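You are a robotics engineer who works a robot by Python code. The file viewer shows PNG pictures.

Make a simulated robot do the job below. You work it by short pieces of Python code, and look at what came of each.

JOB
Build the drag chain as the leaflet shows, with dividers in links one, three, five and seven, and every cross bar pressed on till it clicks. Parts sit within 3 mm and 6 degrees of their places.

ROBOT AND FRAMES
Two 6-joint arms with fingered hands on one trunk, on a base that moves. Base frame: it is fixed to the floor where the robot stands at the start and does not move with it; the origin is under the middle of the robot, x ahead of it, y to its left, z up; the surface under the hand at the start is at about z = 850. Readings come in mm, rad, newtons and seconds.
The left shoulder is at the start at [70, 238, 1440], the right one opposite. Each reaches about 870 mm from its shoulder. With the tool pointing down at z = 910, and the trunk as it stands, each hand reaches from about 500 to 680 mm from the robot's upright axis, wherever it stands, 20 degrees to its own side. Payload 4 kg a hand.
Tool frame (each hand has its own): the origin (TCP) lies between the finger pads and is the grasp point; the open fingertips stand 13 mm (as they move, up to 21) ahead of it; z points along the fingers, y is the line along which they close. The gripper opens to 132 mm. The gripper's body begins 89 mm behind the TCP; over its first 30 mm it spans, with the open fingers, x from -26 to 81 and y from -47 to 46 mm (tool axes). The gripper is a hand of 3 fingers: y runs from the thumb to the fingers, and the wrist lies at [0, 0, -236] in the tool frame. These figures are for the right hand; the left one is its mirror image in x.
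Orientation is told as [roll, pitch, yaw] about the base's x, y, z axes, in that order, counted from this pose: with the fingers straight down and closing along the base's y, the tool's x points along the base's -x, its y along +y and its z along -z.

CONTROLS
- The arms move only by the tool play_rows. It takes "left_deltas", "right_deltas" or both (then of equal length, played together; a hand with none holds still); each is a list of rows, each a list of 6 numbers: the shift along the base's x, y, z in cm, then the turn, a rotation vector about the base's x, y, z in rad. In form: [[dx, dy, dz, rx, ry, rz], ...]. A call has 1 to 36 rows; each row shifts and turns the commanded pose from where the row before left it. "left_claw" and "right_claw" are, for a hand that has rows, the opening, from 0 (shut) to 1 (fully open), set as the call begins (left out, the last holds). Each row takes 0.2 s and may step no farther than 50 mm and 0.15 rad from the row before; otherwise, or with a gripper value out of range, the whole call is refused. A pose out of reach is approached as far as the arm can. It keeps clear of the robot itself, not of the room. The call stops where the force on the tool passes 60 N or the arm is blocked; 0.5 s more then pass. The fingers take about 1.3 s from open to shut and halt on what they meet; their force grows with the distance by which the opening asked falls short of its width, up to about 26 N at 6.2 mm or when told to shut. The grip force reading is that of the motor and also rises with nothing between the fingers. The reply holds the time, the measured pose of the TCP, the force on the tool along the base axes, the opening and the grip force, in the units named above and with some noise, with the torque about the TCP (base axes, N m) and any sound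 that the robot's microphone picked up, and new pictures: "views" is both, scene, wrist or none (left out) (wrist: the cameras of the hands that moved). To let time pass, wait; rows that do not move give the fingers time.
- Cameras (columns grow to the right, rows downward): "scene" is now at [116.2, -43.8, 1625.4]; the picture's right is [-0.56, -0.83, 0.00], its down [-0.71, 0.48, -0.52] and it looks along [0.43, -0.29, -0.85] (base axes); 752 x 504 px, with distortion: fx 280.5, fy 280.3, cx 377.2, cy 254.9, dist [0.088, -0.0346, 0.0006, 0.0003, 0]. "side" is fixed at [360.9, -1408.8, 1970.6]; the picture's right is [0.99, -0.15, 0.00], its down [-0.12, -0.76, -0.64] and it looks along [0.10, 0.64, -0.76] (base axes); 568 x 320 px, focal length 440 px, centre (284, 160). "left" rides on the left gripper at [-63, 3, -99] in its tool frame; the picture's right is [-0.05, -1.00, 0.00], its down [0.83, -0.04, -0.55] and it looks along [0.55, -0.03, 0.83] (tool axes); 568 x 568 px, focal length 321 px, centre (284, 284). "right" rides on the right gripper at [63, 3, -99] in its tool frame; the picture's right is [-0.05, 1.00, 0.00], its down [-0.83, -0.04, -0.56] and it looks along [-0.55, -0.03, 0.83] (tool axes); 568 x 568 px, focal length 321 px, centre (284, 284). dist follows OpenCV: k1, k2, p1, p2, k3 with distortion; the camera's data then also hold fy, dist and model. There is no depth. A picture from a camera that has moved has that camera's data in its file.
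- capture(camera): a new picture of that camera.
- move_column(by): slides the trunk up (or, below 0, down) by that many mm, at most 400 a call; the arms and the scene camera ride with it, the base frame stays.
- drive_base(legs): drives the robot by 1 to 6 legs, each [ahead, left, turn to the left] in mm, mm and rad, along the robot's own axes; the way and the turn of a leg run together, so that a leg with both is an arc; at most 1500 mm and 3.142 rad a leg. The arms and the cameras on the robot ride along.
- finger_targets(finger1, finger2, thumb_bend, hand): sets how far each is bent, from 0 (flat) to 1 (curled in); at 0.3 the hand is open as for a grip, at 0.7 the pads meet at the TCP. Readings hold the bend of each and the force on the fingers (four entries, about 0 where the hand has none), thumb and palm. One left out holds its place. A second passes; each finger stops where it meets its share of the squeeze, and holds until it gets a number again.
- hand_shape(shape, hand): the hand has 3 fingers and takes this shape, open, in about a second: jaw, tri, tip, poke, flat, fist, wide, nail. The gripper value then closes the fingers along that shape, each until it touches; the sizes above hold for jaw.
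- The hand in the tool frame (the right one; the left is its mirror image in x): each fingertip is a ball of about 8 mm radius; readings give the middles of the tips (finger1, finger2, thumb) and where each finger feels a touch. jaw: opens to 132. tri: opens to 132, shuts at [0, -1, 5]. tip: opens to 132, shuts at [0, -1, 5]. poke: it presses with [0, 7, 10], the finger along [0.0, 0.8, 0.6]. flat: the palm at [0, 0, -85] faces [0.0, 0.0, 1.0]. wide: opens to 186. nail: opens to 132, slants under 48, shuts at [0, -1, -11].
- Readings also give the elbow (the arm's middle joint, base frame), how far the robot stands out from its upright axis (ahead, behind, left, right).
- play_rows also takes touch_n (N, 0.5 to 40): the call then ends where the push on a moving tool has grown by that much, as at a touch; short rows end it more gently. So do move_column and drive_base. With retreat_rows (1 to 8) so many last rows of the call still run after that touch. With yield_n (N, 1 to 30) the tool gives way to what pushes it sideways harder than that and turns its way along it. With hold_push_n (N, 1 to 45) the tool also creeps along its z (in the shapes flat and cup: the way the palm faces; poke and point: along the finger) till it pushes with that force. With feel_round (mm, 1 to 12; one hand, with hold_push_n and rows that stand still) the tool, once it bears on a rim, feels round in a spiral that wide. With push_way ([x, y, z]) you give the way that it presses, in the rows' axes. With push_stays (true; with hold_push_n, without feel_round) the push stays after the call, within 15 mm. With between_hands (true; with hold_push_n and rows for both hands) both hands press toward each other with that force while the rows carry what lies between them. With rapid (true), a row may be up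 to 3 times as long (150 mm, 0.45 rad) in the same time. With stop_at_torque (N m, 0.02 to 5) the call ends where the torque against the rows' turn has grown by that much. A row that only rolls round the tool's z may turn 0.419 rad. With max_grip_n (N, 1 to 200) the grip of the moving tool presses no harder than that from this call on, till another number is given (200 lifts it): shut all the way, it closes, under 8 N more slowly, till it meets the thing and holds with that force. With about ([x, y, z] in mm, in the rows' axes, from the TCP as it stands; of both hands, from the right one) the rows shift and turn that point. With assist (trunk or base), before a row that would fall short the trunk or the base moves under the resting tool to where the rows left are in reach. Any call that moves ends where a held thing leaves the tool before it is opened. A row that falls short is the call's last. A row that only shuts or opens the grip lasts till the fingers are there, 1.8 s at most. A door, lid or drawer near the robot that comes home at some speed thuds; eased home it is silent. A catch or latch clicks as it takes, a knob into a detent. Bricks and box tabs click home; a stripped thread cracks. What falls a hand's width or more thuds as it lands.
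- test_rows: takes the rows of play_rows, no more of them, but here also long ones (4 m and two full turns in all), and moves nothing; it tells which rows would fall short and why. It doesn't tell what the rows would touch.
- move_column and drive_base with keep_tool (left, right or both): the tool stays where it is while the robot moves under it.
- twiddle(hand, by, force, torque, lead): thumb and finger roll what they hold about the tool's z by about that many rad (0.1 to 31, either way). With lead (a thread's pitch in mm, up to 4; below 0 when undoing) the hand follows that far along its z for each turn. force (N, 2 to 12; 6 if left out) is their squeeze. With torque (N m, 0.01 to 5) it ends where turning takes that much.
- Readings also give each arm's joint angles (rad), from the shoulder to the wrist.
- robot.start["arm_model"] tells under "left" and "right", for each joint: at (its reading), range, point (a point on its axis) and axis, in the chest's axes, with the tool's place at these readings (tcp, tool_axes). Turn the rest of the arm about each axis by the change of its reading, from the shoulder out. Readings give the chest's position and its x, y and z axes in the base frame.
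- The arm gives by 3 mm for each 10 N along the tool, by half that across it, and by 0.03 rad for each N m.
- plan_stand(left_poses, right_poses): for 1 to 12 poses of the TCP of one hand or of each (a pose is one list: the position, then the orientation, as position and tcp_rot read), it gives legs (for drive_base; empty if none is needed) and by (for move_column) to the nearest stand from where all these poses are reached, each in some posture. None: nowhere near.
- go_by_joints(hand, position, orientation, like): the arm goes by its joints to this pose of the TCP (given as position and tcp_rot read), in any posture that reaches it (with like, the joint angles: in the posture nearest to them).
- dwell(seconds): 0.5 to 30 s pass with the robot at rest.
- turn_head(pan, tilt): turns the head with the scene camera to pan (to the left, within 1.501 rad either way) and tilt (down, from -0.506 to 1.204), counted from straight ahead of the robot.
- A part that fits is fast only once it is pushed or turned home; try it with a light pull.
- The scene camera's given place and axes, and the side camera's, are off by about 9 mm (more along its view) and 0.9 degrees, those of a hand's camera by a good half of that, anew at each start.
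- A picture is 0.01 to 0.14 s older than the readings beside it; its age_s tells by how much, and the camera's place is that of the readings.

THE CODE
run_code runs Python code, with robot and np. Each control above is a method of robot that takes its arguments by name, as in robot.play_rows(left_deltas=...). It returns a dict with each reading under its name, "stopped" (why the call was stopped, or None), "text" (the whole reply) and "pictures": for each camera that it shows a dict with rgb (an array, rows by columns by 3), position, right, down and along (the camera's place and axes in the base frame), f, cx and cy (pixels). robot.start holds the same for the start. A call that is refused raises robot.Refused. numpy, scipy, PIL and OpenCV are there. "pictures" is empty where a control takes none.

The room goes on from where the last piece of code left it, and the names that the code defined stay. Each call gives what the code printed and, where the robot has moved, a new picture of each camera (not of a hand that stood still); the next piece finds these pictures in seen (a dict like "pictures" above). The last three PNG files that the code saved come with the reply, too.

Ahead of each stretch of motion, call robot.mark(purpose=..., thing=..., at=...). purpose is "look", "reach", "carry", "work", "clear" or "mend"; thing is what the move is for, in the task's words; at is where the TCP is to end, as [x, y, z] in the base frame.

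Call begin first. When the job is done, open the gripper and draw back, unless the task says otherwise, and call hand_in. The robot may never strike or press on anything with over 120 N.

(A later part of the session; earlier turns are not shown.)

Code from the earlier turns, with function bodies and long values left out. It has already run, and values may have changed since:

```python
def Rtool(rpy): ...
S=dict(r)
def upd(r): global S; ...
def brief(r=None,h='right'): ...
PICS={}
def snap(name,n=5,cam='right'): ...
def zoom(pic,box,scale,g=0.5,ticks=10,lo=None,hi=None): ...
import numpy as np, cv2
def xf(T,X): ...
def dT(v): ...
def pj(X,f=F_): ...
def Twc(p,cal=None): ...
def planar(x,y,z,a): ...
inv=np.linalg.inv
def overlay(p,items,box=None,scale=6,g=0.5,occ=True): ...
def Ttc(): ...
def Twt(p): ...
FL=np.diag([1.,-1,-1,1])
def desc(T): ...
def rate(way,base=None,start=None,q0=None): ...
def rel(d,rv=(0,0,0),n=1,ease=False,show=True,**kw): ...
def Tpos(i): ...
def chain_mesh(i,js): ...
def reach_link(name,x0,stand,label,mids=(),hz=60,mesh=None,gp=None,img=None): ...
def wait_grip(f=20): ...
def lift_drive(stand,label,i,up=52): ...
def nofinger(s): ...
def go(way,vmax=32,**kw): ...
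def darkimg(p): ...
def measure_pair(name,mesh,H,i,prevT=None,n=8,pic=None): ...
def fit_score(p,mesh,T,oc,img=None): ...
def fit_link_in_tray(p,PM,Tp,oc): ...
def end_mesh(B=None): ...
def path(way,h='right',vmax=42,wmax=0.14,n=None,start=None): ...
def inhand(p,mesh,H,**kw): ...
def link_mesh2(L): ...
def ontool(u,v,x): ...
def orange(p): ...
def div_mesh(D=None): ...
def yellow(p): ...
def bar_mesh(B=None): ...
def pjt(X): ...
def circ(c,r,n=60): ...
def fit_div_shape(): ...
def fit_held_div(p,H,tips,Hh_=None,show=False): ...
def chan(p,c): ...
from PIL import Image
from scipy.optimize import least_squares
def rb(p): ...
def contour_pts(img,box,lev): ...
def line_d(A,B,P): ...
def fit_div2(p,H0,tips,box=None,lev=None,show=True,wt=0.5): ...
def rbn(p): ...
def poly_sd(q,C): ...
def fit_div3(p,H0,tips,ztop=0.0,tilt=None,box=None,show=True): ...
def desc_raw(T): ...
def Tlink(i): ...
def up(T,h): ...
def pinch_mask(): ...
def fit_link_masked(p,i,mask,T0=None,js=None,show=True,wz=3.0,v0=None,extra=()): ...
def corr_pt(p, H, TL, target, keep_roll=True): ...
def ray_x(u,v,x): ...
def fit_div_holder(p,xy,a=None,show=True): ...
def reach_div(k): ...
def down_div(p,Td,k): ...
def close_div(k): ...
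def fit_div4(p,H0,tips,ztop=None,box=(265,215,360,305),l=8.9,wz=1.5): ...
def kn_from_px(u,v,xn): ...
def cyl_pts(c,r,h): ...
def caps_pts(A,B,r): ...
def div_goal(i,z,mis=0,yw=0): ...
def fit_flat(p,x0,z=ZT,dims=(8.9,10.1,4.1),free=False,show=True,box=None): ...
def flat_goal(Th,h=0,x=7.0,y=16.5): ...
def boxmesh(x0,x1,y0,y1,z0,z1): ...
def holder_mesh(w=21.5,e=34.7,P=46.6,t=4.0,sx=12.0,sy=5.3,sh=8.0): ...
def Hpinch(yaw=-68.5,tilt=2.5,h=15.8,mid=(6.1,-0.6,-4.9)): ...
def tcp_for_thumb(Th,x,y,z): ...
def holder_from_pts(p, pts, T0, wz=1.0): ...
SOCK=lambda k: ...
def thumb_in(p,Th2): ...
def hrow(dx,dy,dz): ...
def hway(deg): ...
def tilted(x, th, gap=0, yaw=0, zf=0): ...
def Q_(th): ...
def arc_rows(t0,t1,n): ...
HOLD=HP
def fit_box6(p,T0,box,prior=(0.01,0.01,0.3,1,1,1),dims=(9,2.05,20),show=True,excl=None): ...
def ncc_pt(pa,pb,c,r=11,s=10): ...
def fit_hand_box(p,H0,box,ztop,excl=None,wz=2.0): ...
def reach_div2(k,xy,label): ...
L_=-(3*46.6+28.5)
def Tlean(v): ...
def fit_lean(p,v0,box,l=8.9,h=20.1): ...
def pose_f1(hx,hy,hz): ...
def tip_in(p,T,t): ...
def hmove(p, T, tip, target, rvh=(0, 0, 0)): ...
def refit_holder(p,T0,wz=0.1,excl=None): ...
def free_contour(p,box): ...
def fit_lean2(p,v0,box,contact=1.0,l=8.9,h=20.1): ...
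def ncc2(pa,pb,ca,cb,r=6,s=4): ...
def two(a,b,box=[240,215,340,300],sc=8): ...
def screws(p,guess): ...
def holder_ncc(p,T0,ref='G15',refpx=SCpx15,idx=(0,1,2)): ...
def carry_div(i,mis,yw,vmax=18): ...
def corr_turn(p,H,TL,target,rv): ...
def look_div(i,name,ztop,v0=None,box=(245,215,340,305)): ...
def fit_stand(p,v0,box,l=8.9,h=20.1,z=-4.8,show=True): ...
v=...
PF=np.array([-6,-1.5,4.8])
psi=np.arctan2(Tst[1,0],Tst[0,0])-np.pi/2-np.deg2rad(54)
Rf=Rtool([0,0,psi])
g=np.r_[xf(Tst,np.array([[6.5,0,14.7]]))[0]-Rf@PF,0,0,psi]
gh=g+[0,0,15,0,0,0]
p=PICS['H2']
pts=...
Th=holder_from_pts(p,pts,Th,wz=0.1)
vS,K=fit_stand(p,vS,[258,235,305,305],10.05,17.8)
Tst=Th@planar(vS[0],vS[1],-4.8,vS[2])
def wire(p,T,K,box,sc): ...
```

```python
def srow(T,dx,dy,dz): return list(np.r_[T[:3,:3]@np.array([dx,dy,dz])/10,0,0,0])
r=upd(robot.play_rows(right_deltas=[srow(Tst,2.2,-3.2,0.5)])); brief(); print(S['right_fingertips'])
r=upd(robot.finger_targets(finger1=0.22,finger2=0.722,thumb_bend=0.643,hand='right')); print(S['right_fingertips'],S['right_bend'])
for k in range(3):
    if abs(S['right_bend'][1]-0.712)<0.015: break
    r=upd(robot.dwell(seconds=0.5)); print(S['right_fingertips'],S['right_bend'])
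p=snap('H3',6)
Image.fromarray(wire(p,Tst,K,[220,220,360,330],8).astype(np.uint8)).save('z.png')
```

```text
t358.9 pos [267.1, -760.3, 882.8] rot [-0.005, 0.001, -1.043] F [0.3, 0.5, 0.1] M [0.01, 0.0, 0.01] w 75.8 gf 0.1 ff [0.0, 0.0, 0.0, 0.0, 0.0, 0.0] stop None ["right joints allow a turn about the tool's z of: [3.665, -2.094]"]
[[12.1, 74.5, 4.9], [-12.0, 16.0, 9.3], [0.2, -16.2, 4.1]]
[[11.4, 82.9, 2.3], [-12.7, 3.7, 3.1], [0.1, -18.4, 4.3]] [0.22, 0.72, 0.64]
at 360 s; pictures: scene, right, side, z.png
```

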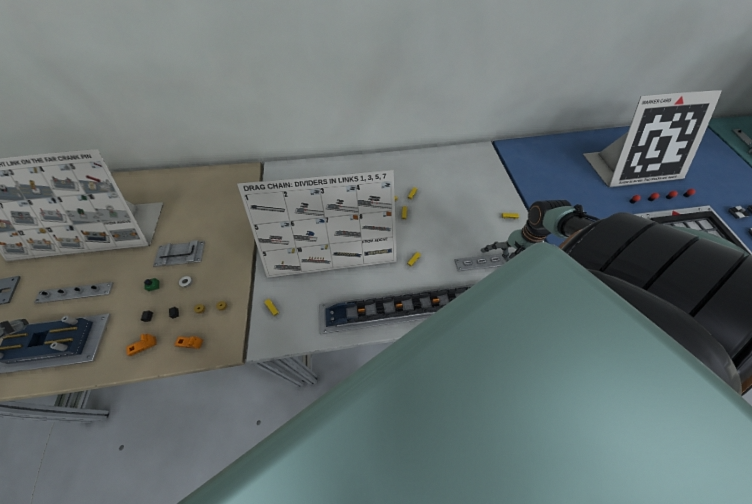

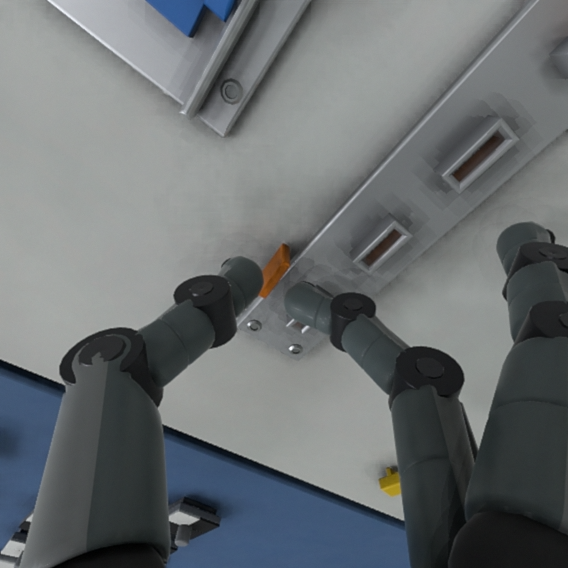

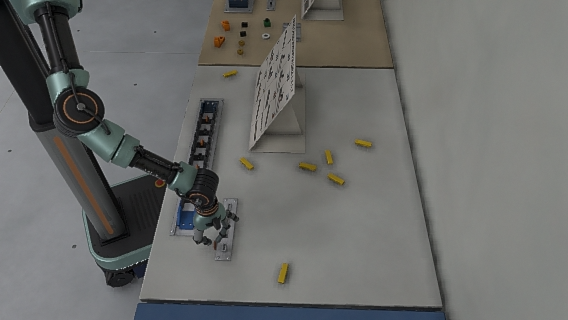

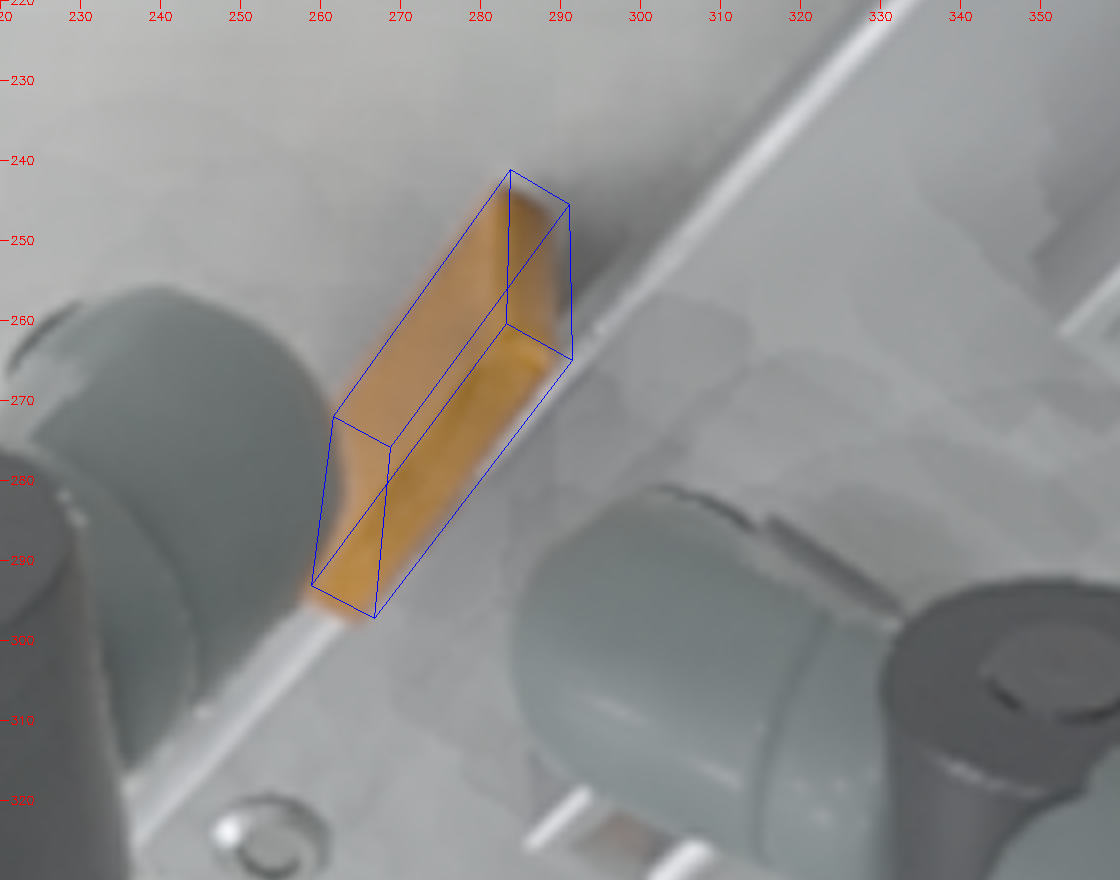

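```python
p=PICS['H3']
def ray_z(u,v,z):
    Tc=Ttc(); dcam=np.array([(u-284)/321,(v-284)/321,1.]); o=Tc[:3,3]; dd=Tc[:3,:3]@dcam; return o+dd*(z-o[2])/dd[2]
print(ray_z(303.8,302,3.3),ray_z(240.5,279,4.3))
def holder_ncc2(p,T0,ref,refpts,r=7,s=6,wz=0.1):
    X=np.array([b for a,b in refpts],float); q=pj(xf(inv(Twc(p))@T0,X)); pts=[]
    for (a,b),qq in zip(refpts,q):
        if min(qq)>r+s+1 and max(qq)<567-r-s-1: pts.append((ncc2(PICS[ref],p,a,qq,r=r,s=s),b))
    return holder_from_pts(p,pts,T0,wz=wz)
REF2=[pts[i] for i in (0,1,2,3,8,9)]
Th=holder_ncc2(p,Th,'H2',REF2)
vS,K=fit_stand(p,vS,[250,235,300,305],10.05,17.8); Tst=Th@planar(vS[0],vS[1],-4.8,vS[2])
F2=np.array([-12.3,4.2,3.3]); THo=np.array([0.1,-18.4,4.3])
for nm,t in [('f2',F2),('th',THo),('thc',[0.1,-11.5,4.3])]: print(nm,tip_in(p,Tst,t),tip_in(p,Th,t))
```

```text
[-11.7    5.48   3.3 ] [  0.01 -19.07   4.3 ]
holder [-1.4  -0.26 -0.72 -0.  ] [ 0.7 -0.7  0.   0.9 -0.9  0.1  0.3 -1.2  0.5  0.7 -0.6  0.6 -0.1 -0.4]
stand 10.05 17.8 [-132.8   27.8] 5.2 rms 0.18 158
f2 [  4.6 -11.   30.6] [-127.2   17.3   25.8]
th [ 1.4 14.5 29.7] [-132.7   42.4   24.9]
thc [ 5.5  9.  29.6] [-128.2   37.2   24.8]
at 360 s; pictures: none, as the robot has not moved
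```

```python
F2=np.array([-12,4.8,3.3])
r=upd(robot.play_rows(right_deltas=[srow(Tst,1.7,-0.5,-4),srow(Tst,0,0,-5),srow(Tst,0,0,-4),srow(Tst,0,0,-2.4)],touch_n=1.5)); brief(); print(S.get('right_touch'))
p=snap('H4',6)
Th=holder_ncc2(p,Th,'H2',REF2)
vS,K=fit_stand(p,vS,[255,245,305,322],10.05,17.8); Tst=Th@planar(vS[0],vS[1],-4.8,vS[2])
for nm,t in [('f2',F2),('th',THo),('thc',[0.1,-11.5,4.3])]: print(nm,tip_in(p,Tst,t),tip_in(p,Th,t))
Image.fromarray(wire(p,Tst,K,[220,230,360,340],8).astype(np.uint8)).save('z.png')
```

```text
t361.4 pos [268.0, -760.2, 867.0] rot [-0.003, 0.001, -1.043] F [0.6, 0.1, 0.6] M [-0.03, 0.04, -0.01] w 87.4 gf 0.1 ff [0.0, 0.0, 0.0, 0.0, 0.0, 0.0] stop None ["right joints allow a turn about the tool's z of: [3.84, -2.094]"]
None
holder [ 0.29 -1.62  0.93 -0.  ] [ 0.6 -1.  -0.1  1.1 -0.7  0.3  0.4 -1.5  0.4  0.8 -0.7  0.6  0.1 -0.2]
stand 10.05 17.8 [-132.9   27.6] 5.2 rms 0.47 107
f2 [  6.6 -12.4  15.8] [-125.3   15.9   11. ]
th [ 2.7 13.5 14.9] [-131.4   41.3   10.1]
thc [ 6.8  7.9 14.8] [-126.9   36.1   10. ]
at 361 s; pictures: scene, right, side, z.png
```

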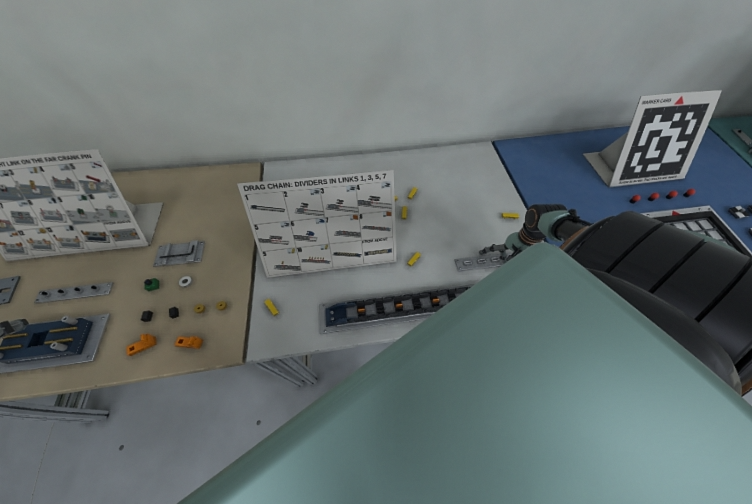

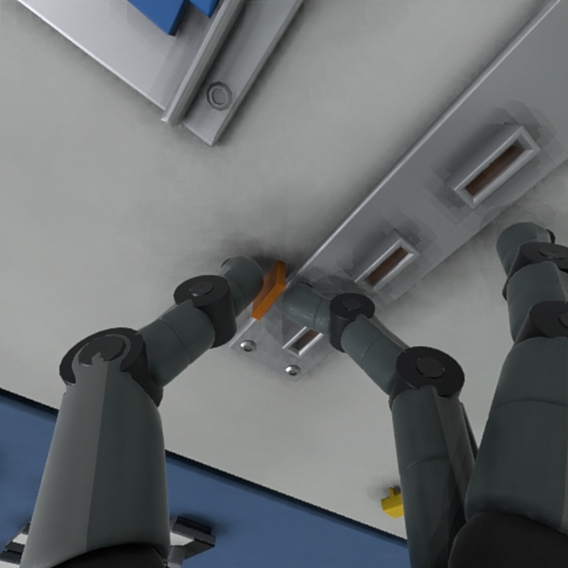

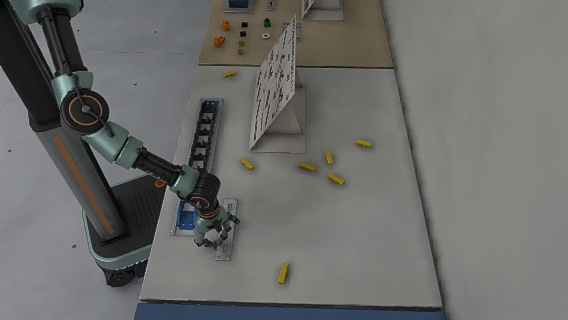

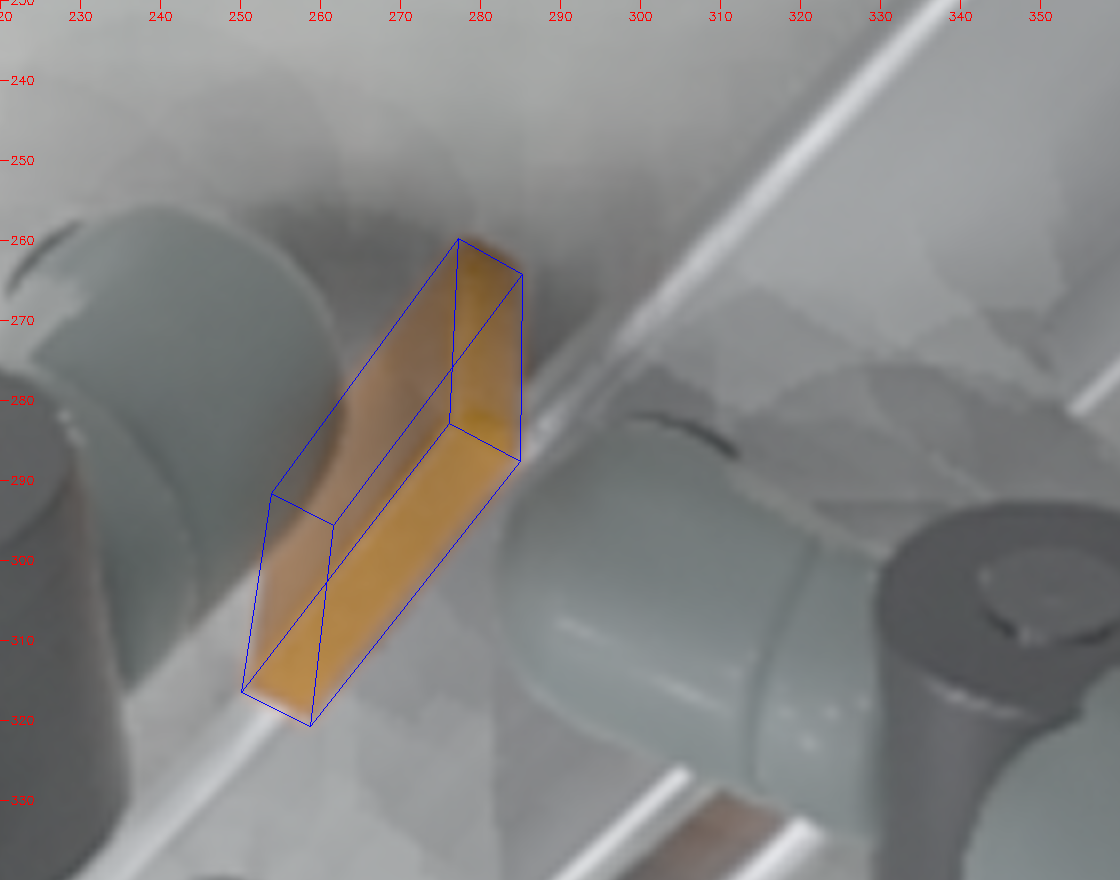

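```python
r=upd(robot.play_rows(right_deltas=[srow(Tst,-0.4,1.7,-0.6),srow(Tst,0,0,-1.0)],touch_n=1.2)); brief(); print(S.get('right_touch'))
p=snap('H5',5); imA=zoom(p,[230,245,330,335],8)
r=upd(robot.finger_targets(thumb_bend=0.695,hand='right')); brief(); print(S['right_fingertips'],S.get('right_touch'),S['right_bend'])
p=snap('H6',5)
Image.fromarray(np.hstack([imA,zoom(p,[230,245,330,335],8)]).astype(np.uint8)).save('z.png')
```

```text
t362.7 pos [266.3, -758.7, 867.2] rot [-0.005, 0.001, -1.043] F [0.0, 0.1, 0.1] M [0.02, -0.02, 0.02] w 87.4 gf 0.1 ff [0.0, 0.0, 0.0, 0.1, 0.0, 0.1] stop stopped in row 2 (right hand): the force on the tool changed by as much as was asked; the commanded pose now lies on the row's line, as far along as the tool got ["right joints allow a turn about the tool's z of: [3.84, -2.094]", "stopped in row 2 (right hand): the force on the tool changed by as much as was asked; the commanded pose now lies on the row's line, as far along as the tool got"]
None
t364.0 pos [266.7, -758.4, 867.5] rot [-0.003, 0.001, -1.043] F [0.0, 0.3, 0.8] M [0.02, -0.01, -0.01] w 79.0 gf 1.5 ff [0.0, 2.0, 0.1, 0.0, 0.9, 0.0] stop None []
[[11.4, 82.9, 2.3], [-12.0, 5.1, 3.5], [-0.2, -11.6, 3.4]] [None, [-9.2, 0.8, 8.2], [-6.0, -3.3, 4.2]] [0.22, 0.72, 0.7]
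at 364 s; pictures: scene, right, side, z.png
```

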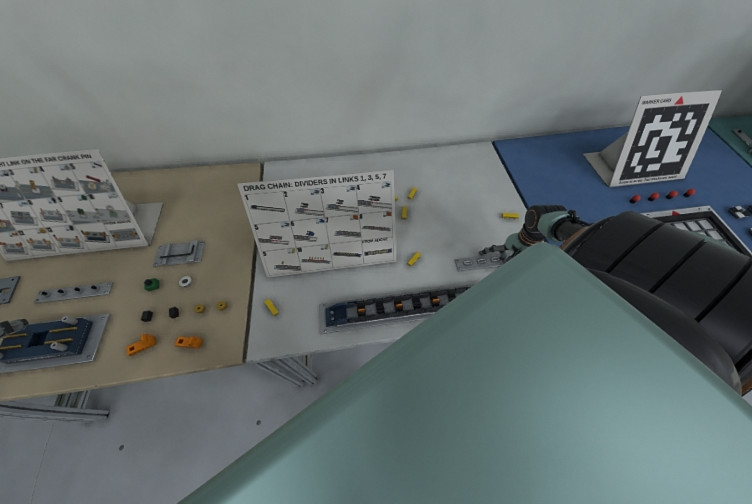

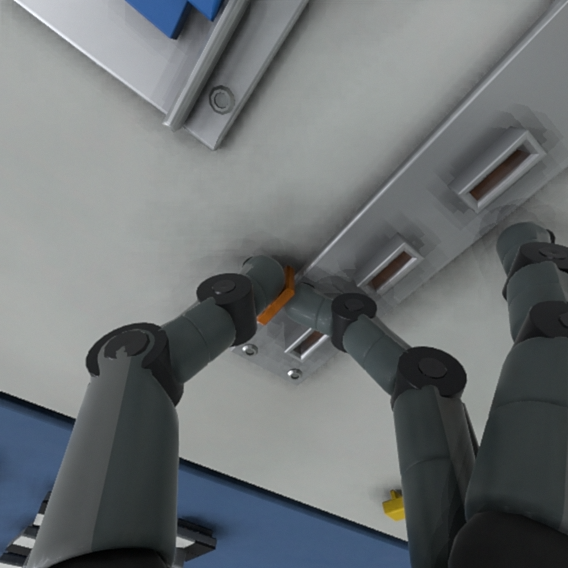

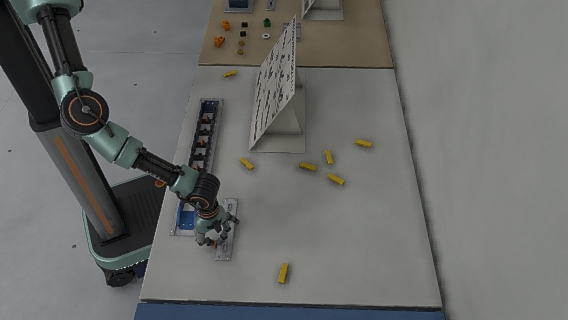

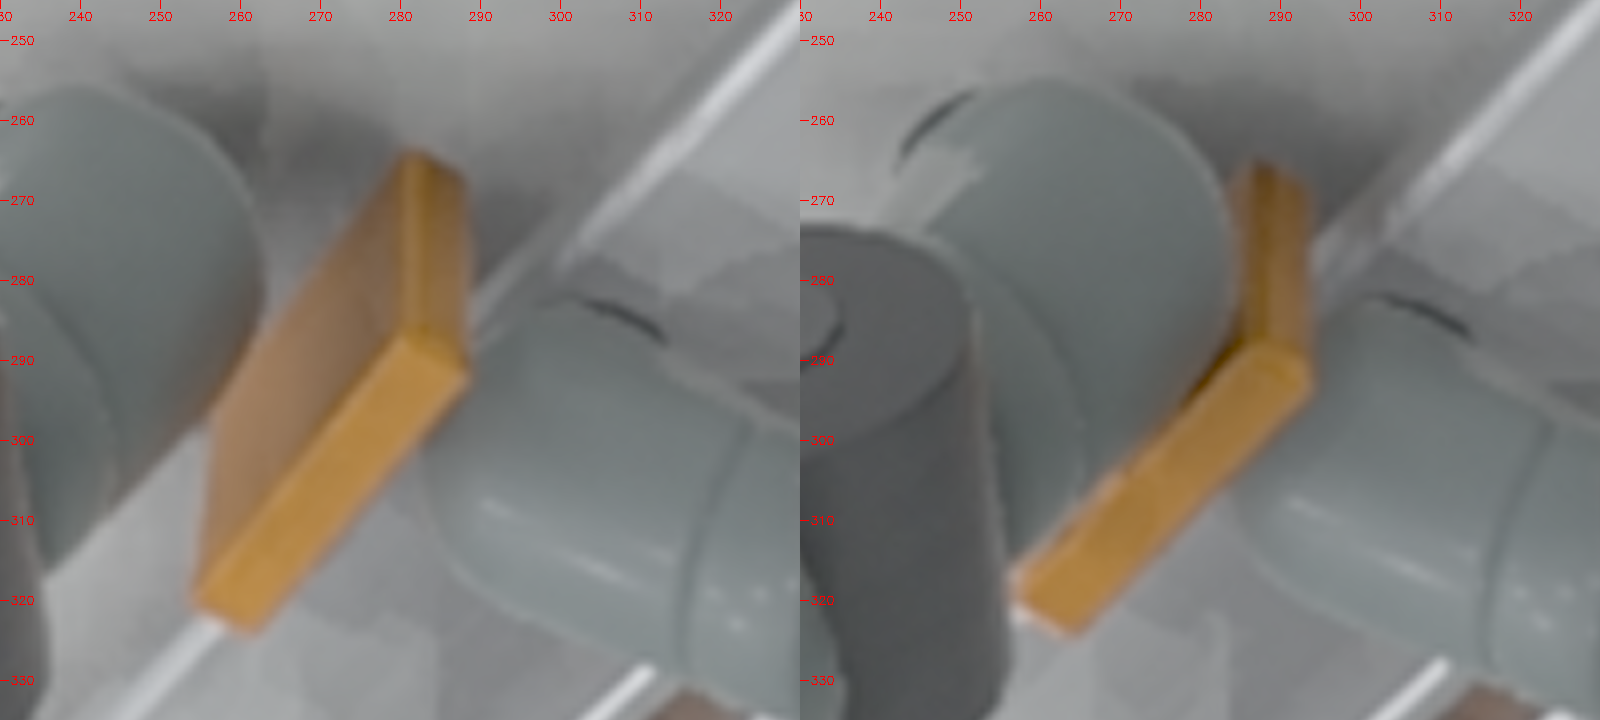

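```python
r=upd(robot.finger_targets(thumb_bend=0.712,finger2=0.73,hand='right')); brief(); print(S['right_fingertips'],S.get('right_touch'),S['right_bend'])
p=snap('H7',5); imA=zoom(p,[230,245,330,335],8)
if S['right_finger forces'][4]>1.8:
    rel([0,0,20],n=5,ease=True); print(S['right_fingertips'],S.get('right_touch'))
p=snap('H8',6)
Image.fromarray(np.hstack([imA,zoom(p,[230,245,330,335],8)]).astype(np.uint8)).save('z.png')
```

```text
t364.9 pos [266.3, -758.7, 867.6] rot [-0.005, 0.001, -1.043] F [-1.3, -0.4, 1.6] M [0.0, -0.01, 0.01] w 74.9 gf 5.5 ff [0.1, 6.2, 0.1, 0.0, 5.4, 0.1] stop None []
[[11.4, 82.9, 2.3], [-11.5, 6.2, 3.1], [0.1, -6.0, 2.1]] [None, [-7.9, 1.5, 3.7], [-5.5, -1.7, 2.6]] [0.22, 0.71, 0.72]
t366.2 pos [266.7, -759.4, 888.2] rot [-0.005, 0.001, -1.043] F [0.0, -0.2, -0.1] M [0.02, -0.01, 0.05] w 74.6 gf 5.1 ff [0.0, 4.9, 0.0, 0.0, 5.0, 0.0] stop None ["right joints allow a turn about the tool's z of: [3.665, -2.094]"]
[[11.4, 82.9, 2.3], [-11.5, 6.2, 3.1], [0.1, -6.0, 2.1]] [None, [-7.3, 2.1, 3.1], [-5.8, -1.9, 3.1]]
at 366 s; pictures: scene, right, side, z.png
```

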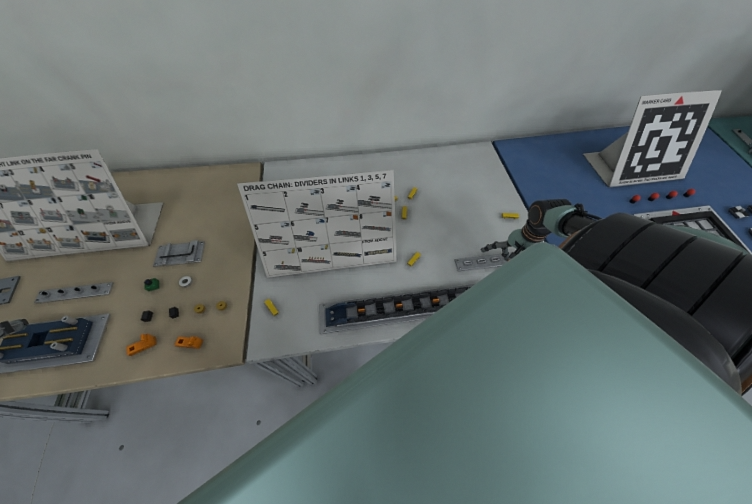

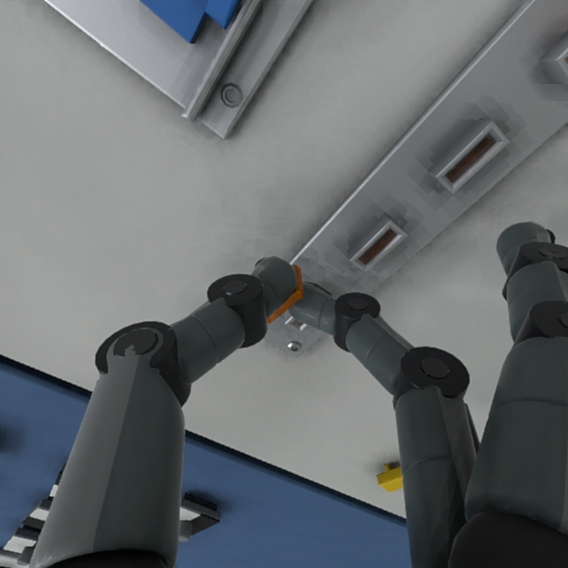

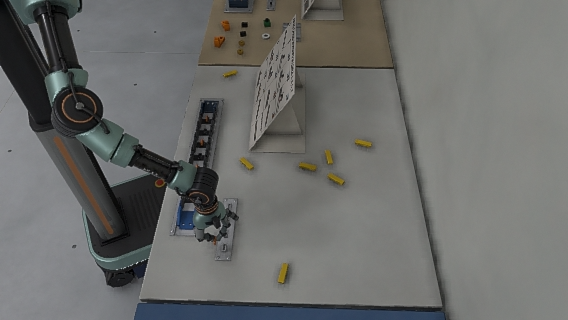

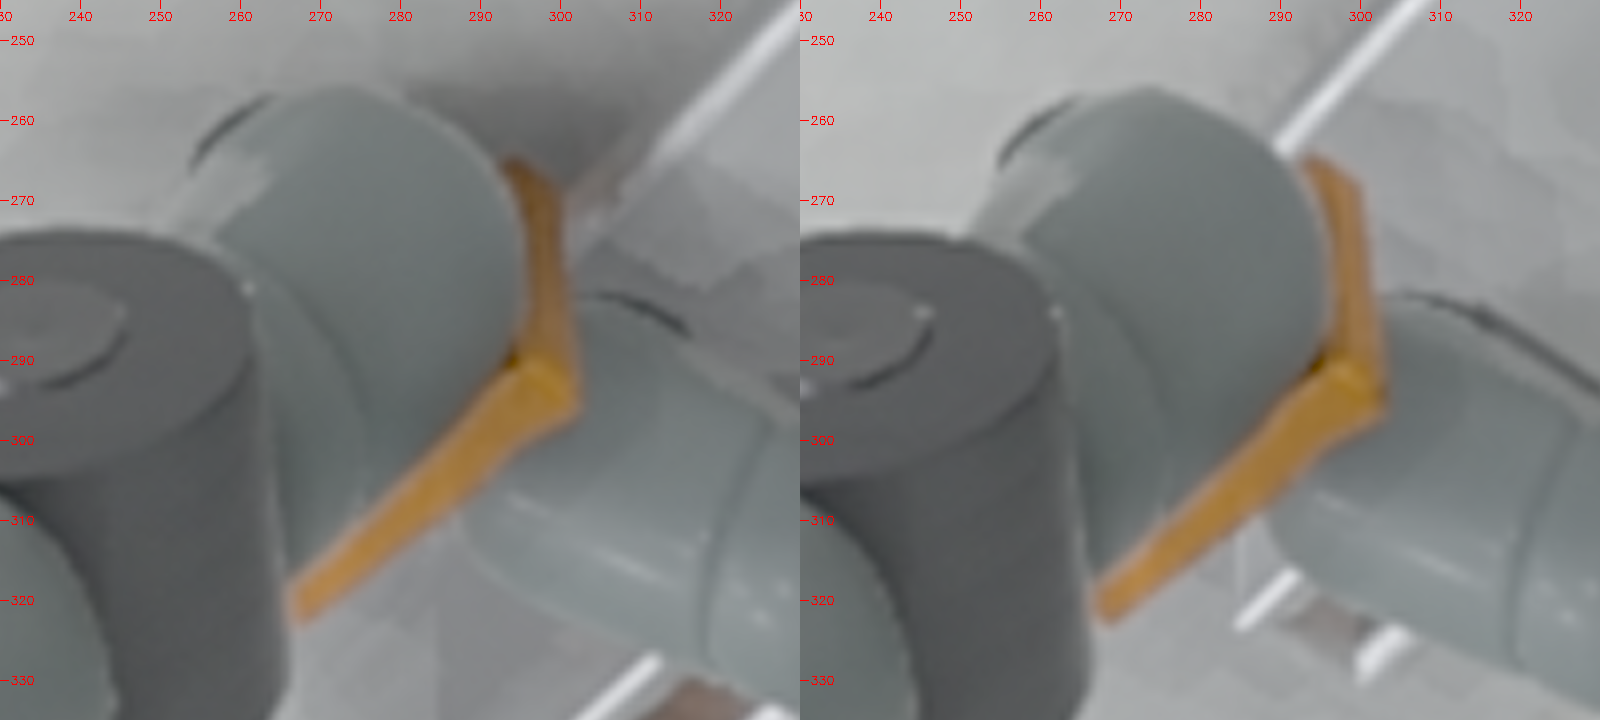

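```python
def fit_pts_hand(p,H0,pts,prior=(0.02,0.02,0.02,1,1,1),extra=None):
    T0=inv(Ttc())@FL@H0; P=np.array([a for a,b in pts],float); X=np.array([b for a,b in pts],float)
    def f(v):
        T=T0@dT(v); r=(pj(xf(T,X))-P).ravel(); ex=extra(Ttc()@T) if extra else []
        return np.r_[r,ex,v*prior]
    o=least_squares(f,np.zeros(6),x_scale=[1,1,1,.03,.03,.03]); print(o.fun[:2*len(P)].round(1))
    return FL@Ttc()@T0@dT(o.x)
p=PICS['H8']; H0=FL@inv(Twt(PICS['H4']))@Tst; print(desc(H0))
tips=np.array([[-11.7,6.2,3.2],[0.1,-6.8,2.8]])
def ex(Tt):
    L=xf(inv(Tt),tips); return [L[:,1].mean()*1.0,(L[:,2].mean()-14.5)*0.4]
Hf=fit_pts_hand(p,H0,[((303.8,296.8),(10.05,-2.05,17.8)),((300.4,267.8),(10.05,-2.05,0)),((293.8,263.6),(10.05,2.05,0)),((269.3,324),(-10.05,-2.05,17.8)),((296.5,289.5),(10.05,2.05,17.8))],extra=ex)
print(desc(Hf),xf(inv(FL@Hf),tips).round(1))
Image.fromarray(wire(p,Twt(p)@FL@Hf,K,[240,245,330,335],10).astype(np.uint8)).save('z.png')
Th=holder_ncc2(p,Th,'H2',[REF2[i] for i in (0,1,2,3,5)]); print(desc(inv(Th)@Twt(p)@FL@Hf))
```

```text
[-10.06   9.04 -19.13  -0.21  -0.07 -35.97]
[ 0.2 -1.   0.2  0.5 -0.2 -0.6 -0.2 -0.  -0.2  0.8]
[ -8.64   3.62 -15.32   4.67  -1.83 -45.81] [[ 5.3 -8.  12.7]
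 [ 4.2  9.5 11.7]]
holder [0.44 0.29 0.96 0.  ] [ 0.7 -0.5  0.1  1.1 -0.8 -0.1  0.4 -1.  -0.6  0.6  0.1  0.4]
[-128.19   26.07   17.35    4.81   -1.65   -4.74]
at 366 s; pictures: z.png
```

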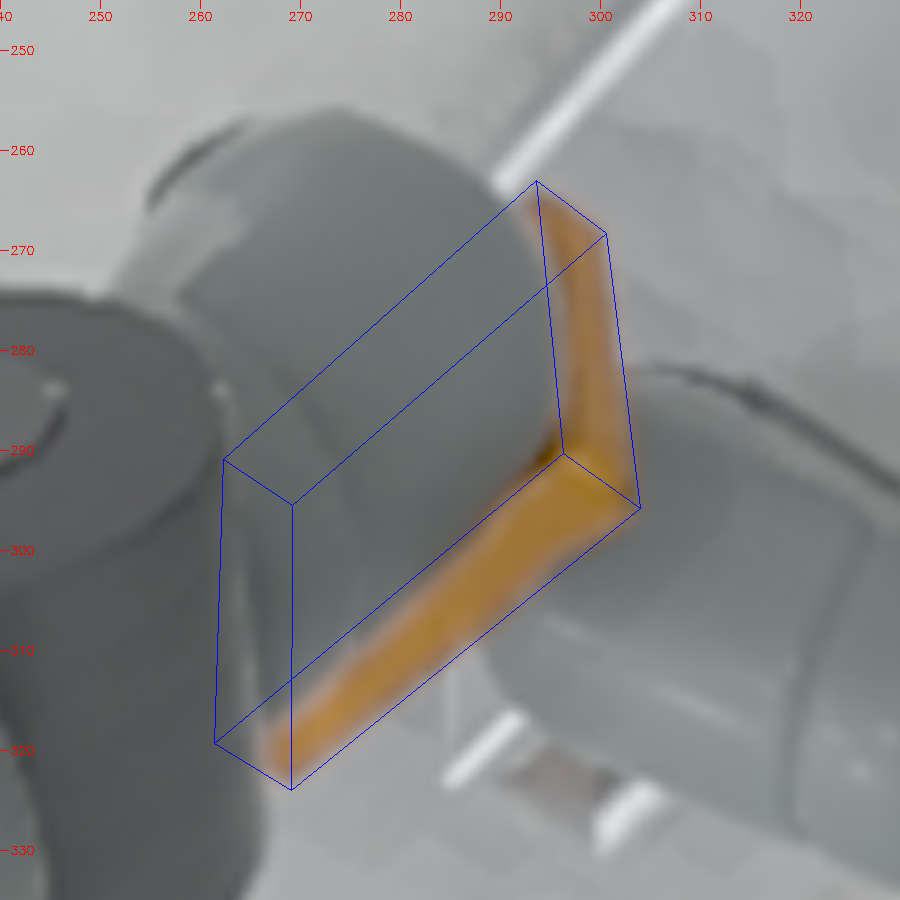

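```python
PP=tips.mean(0); p=PICS['H8']; print(tip_in(p,Th,PP))
rvh=np.array([-0.03,0,np.deg2rad(3.5)])
d,rv=hmove(p,Th,PP,[32,0,29],rvh); print(d,rv)
n=20; w=np.ones(n); w[0]=w[-1]=0.35; w[1]=w[-2]=0.7; w/=w.sum()
rows=[list(np.r_[d/10*a,rv*a]) for a in w]
print(robot.test_rows(right_deltas=rows)['text'][:200])
robot.mark(purpose='mend',thing='fallen divider, turn it upright at socket 0',at=list(np.array(S['right_position'])+d))
r=upd(robot.play_rows(right_deltas=rows)); brief(); print(S['right_fingertips'])
p=snap('H9',6)
Image.fromarray(np.hstack([zoom(PICS['H8'],[240,245,330,335],8),zoom(p,[240,245,330,335],8)]).astype(np.uint8)).save('z.png')
Image.fromarray(overlay(p,[(HOLD,Th)],box=[60,180,400,560],scale=3,occ=False).astype(np.uint8)).save('z2.png')
```

```text
[-123.8   25.4   29.7]
[ 54.03 148.05  -0.77] [-0.01 -0.03  0.06]
every row is in reach
right fingertips at the last pose, as now bent (base frame): [[383.0, -555.0, 886.0], [332.0, -617.0, 884.0], [316.0, -614.0, 884.0]]
t370.6 pos [321.2, -610.9, 886.6] rot [0.018, -0.021, -0.986] F [0.0, -0.3, -0.2] M [-0.03, 0.01, 0.01] w 74.5 gf 5.3 ff [0.0, 4.9, 0.0, 0.0, 5.1, 0.0] stop None ["right joints allow a turn about the tool's z of: [3.316, -2.443]"]
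[[11.4, 82.9, 2.3], [-11.5, 6.2, 3.1], [0.1, -6.0, 2.1]]
at 371 s; pictures: scene, right, side, z.png, z2.png
```

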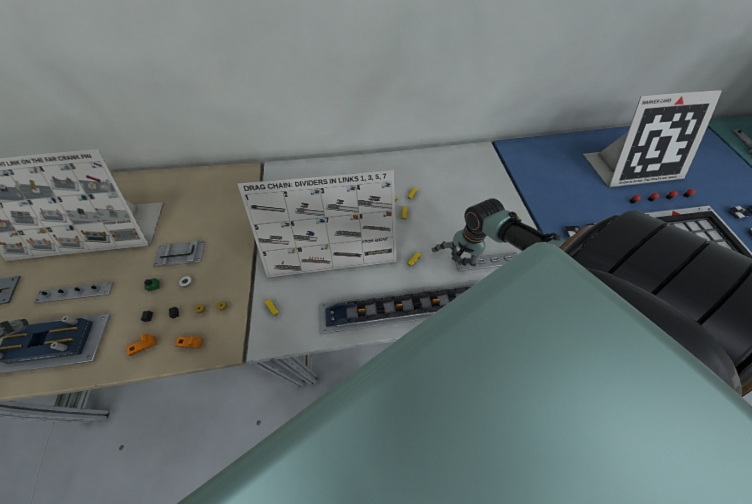

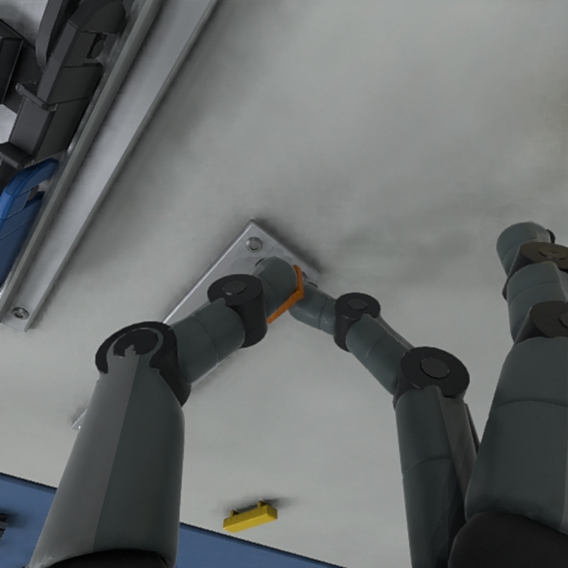

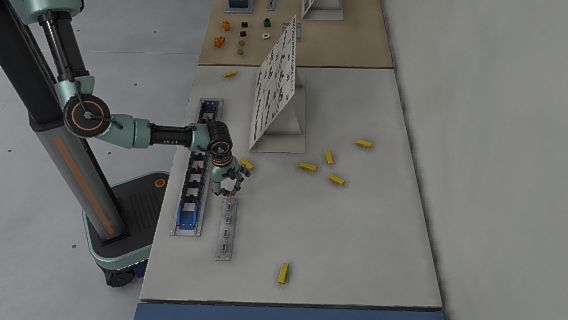

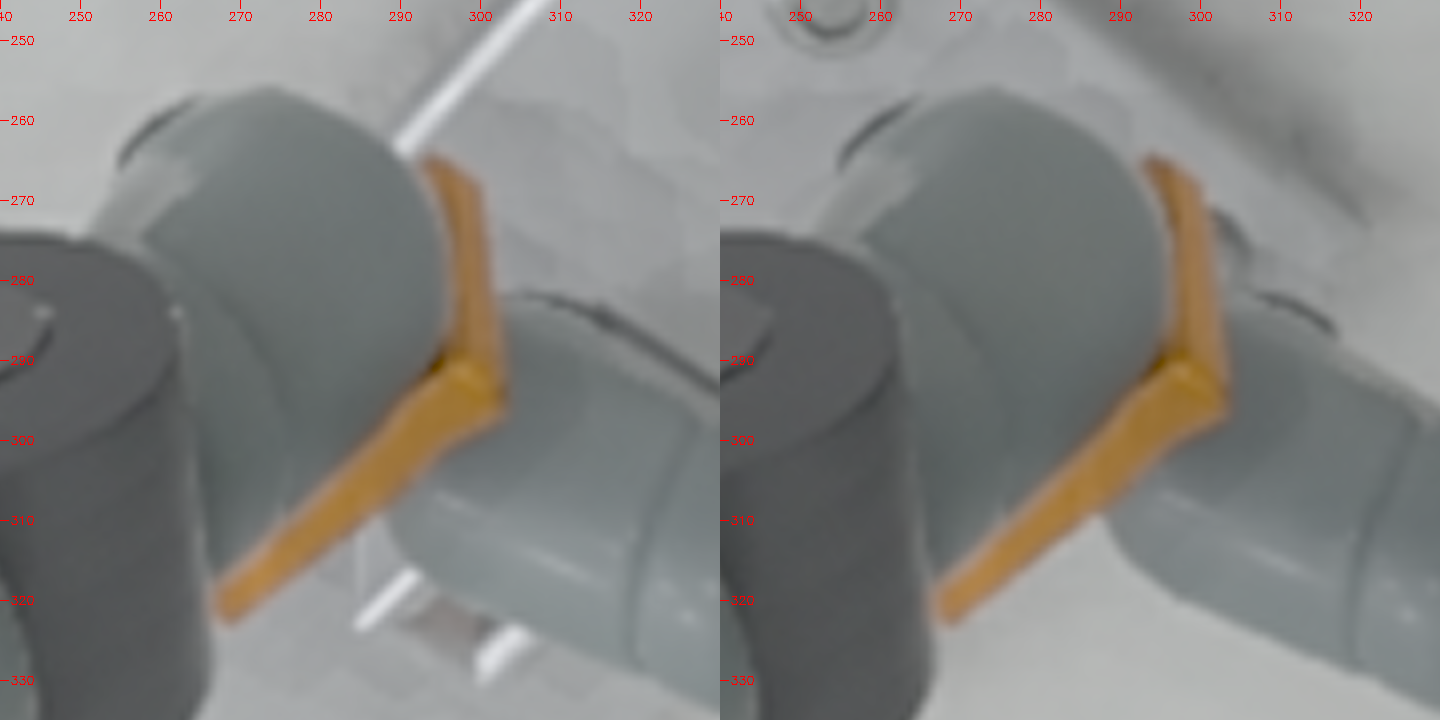

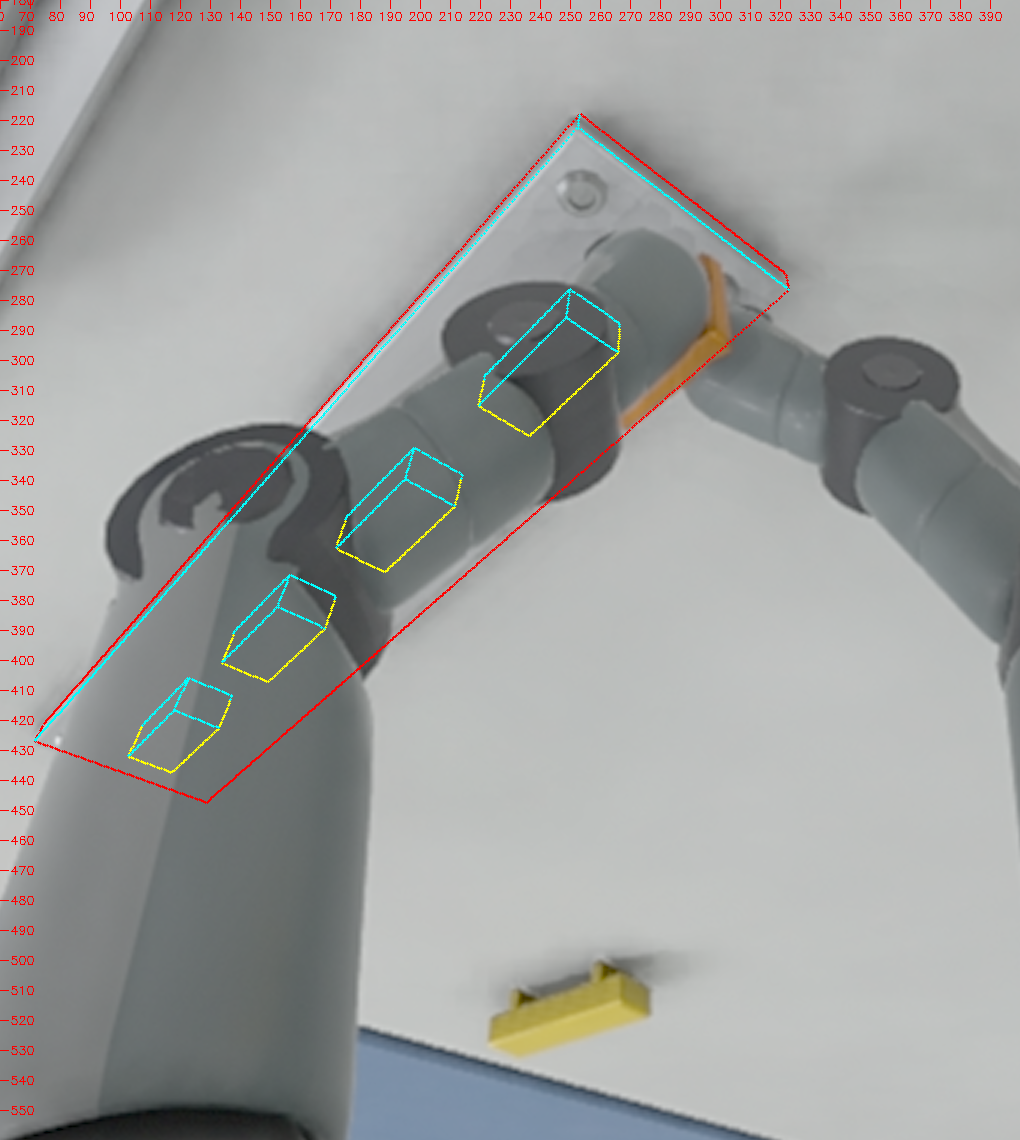

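```python
p=PICS['H9']
Image.fromarray(np.hstack([zoom(p,[235,210,335,300],9,0.8),zoom(p,[55,400,105,450],10,0.8)[:, :,:].repeat(1,0).take(np.minimum(np.arange(810),499),0)]).astype(np.uint8)).save('z.png')
print(pj(xf(inv(Twc(p))@Th,np.array([(28.5,13.85,1.5),(28.5,-13.85,1.5),(L_,13.85,1.5)]))))
# plate corners in a picture where the holder is well known
pr=PICS['G19']; Tr=holder_ncc(pr,Th)
Image.fromarray(np.hstack([zoom(pr,[430,80,490,210],6,0.8),zoom(pr,[20,280,80,410],6,0.8)]).astype(np.uint8)).save('z2.png')
```

```text
[[256.98 245.14]
 [301.38 278.01]
 [ 85.35 428.84]]
[array([443.4, 120.8]), array([455.6, 187.6]), array([ 51.4, 312.2])]
holder [-1.04  0.93 -0.91  0.  ] [ 0.2  0.5 -0.2 -0.6 -0.1  0.  -0.   0.1]
at 371 s; pictures: z.png, z2.png
```

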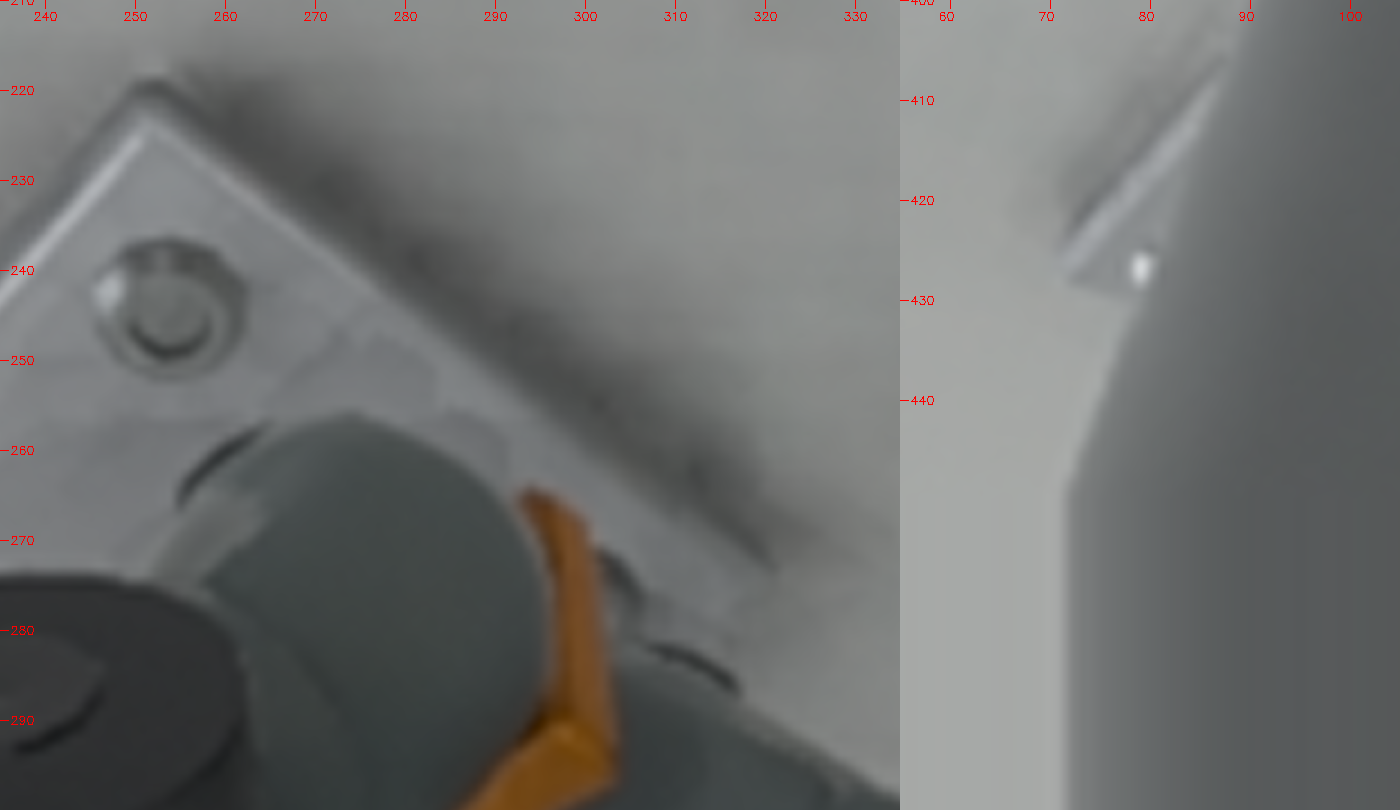

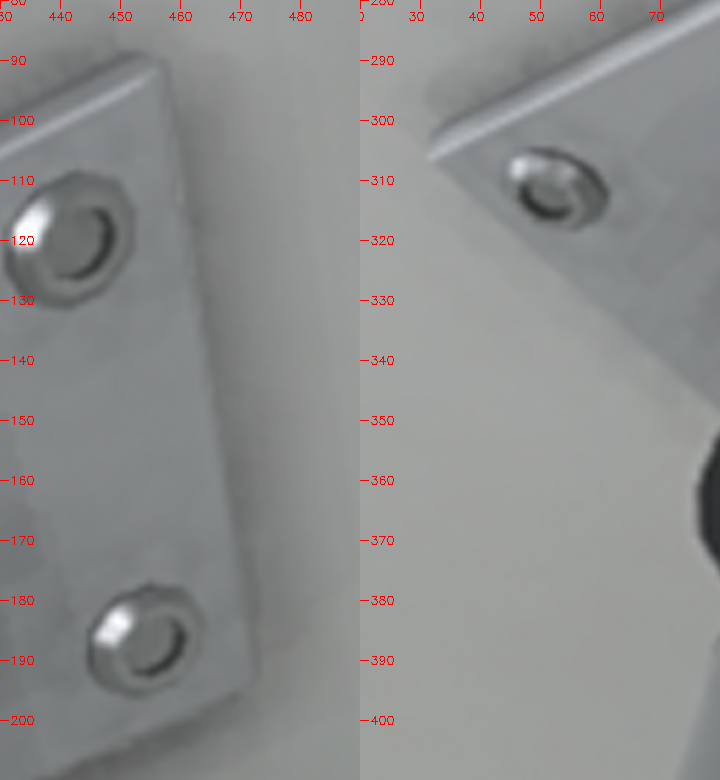

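```python
Th=holder_from_pts(p,[((253.8,245),(28.5,13.85,1.5)),((298.7,277.7),(28.5,-13.85,1.5)),((83.3,428.3),(L_,13.85,1.5))],Th,wz=0.7)
print(tip_in(p,Th,PP),desc(inv(Th)@Twt(p)@FL@Hf)); print(xf(inv(Th)@Twt(p)@FL@Hf,K).round(1))
P0=tip_in(p,Th,PP)
rows=[hrow(30.5-P0[0],0.3-P0[1],-3),hrow(0,0,(17.2-P0[2]+3)/2),hrow(0,0,(17.2-P0[2]+3)/2),hrow(-1.5,0,0),hrow(-1.5,0,0),hrow(-1.2,0,0.5),hrow(-1.2,0,0.9)]
r=upd(robot.play_rows(right_deltas=rows,touch_n=3)); brief(); print(S['right_fingertips'])
p=snap('H10',6); print(tip_in(p,Th,PP))
Image.fromarray(np.hstack([zoom(PICS['H9'],[240,235,340,335],8),zoom(p,[240,235,340,335],8)]).astype(np.uint8)).save('z.png')
```

```text
holder [-0.89  1.09 -0.2  -0.  ] [ 0.2 -0.1 -0.2  0.   0.   0.2 -0.1 -0.1]
[34.2 -1.3 29. ] [29.76 -1.24 16.65  2.93 -1.63 -1.41]
[[19.7 -3.  16.3]
 [19.1 -3.9 34. ]
 [19.8  1.1 16.5]
 [19.2  0.2 34.2]
 [39.8 -3.5 16.8]
 [39.2 -4.4 34.6]
 [39.8  0.6 17. ]
 [39.3 -0.3 34.8]]
t372.4 pos [317.4, -618.9, 877.5] rot [0.018, -0.021, -0.986] F [0.1, 0.4, 0.8] M [0.03, -0.02, 0.02] w 73.8 gf 5.1 ff [0.1, 5.1, 0.1, 0.0, 5.1, 0.0] stop None ["right joints allow a turn about the tool's z of: [3.491, -2.443]"]
[[11.4, 82.9, 2.3], [-11.7, 6.7, 3.3], [-0.1, -4.8, 2.5]]
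[24.5  1.4 18.4]
at 372 s; pictures: scene, right, side, z.png
```

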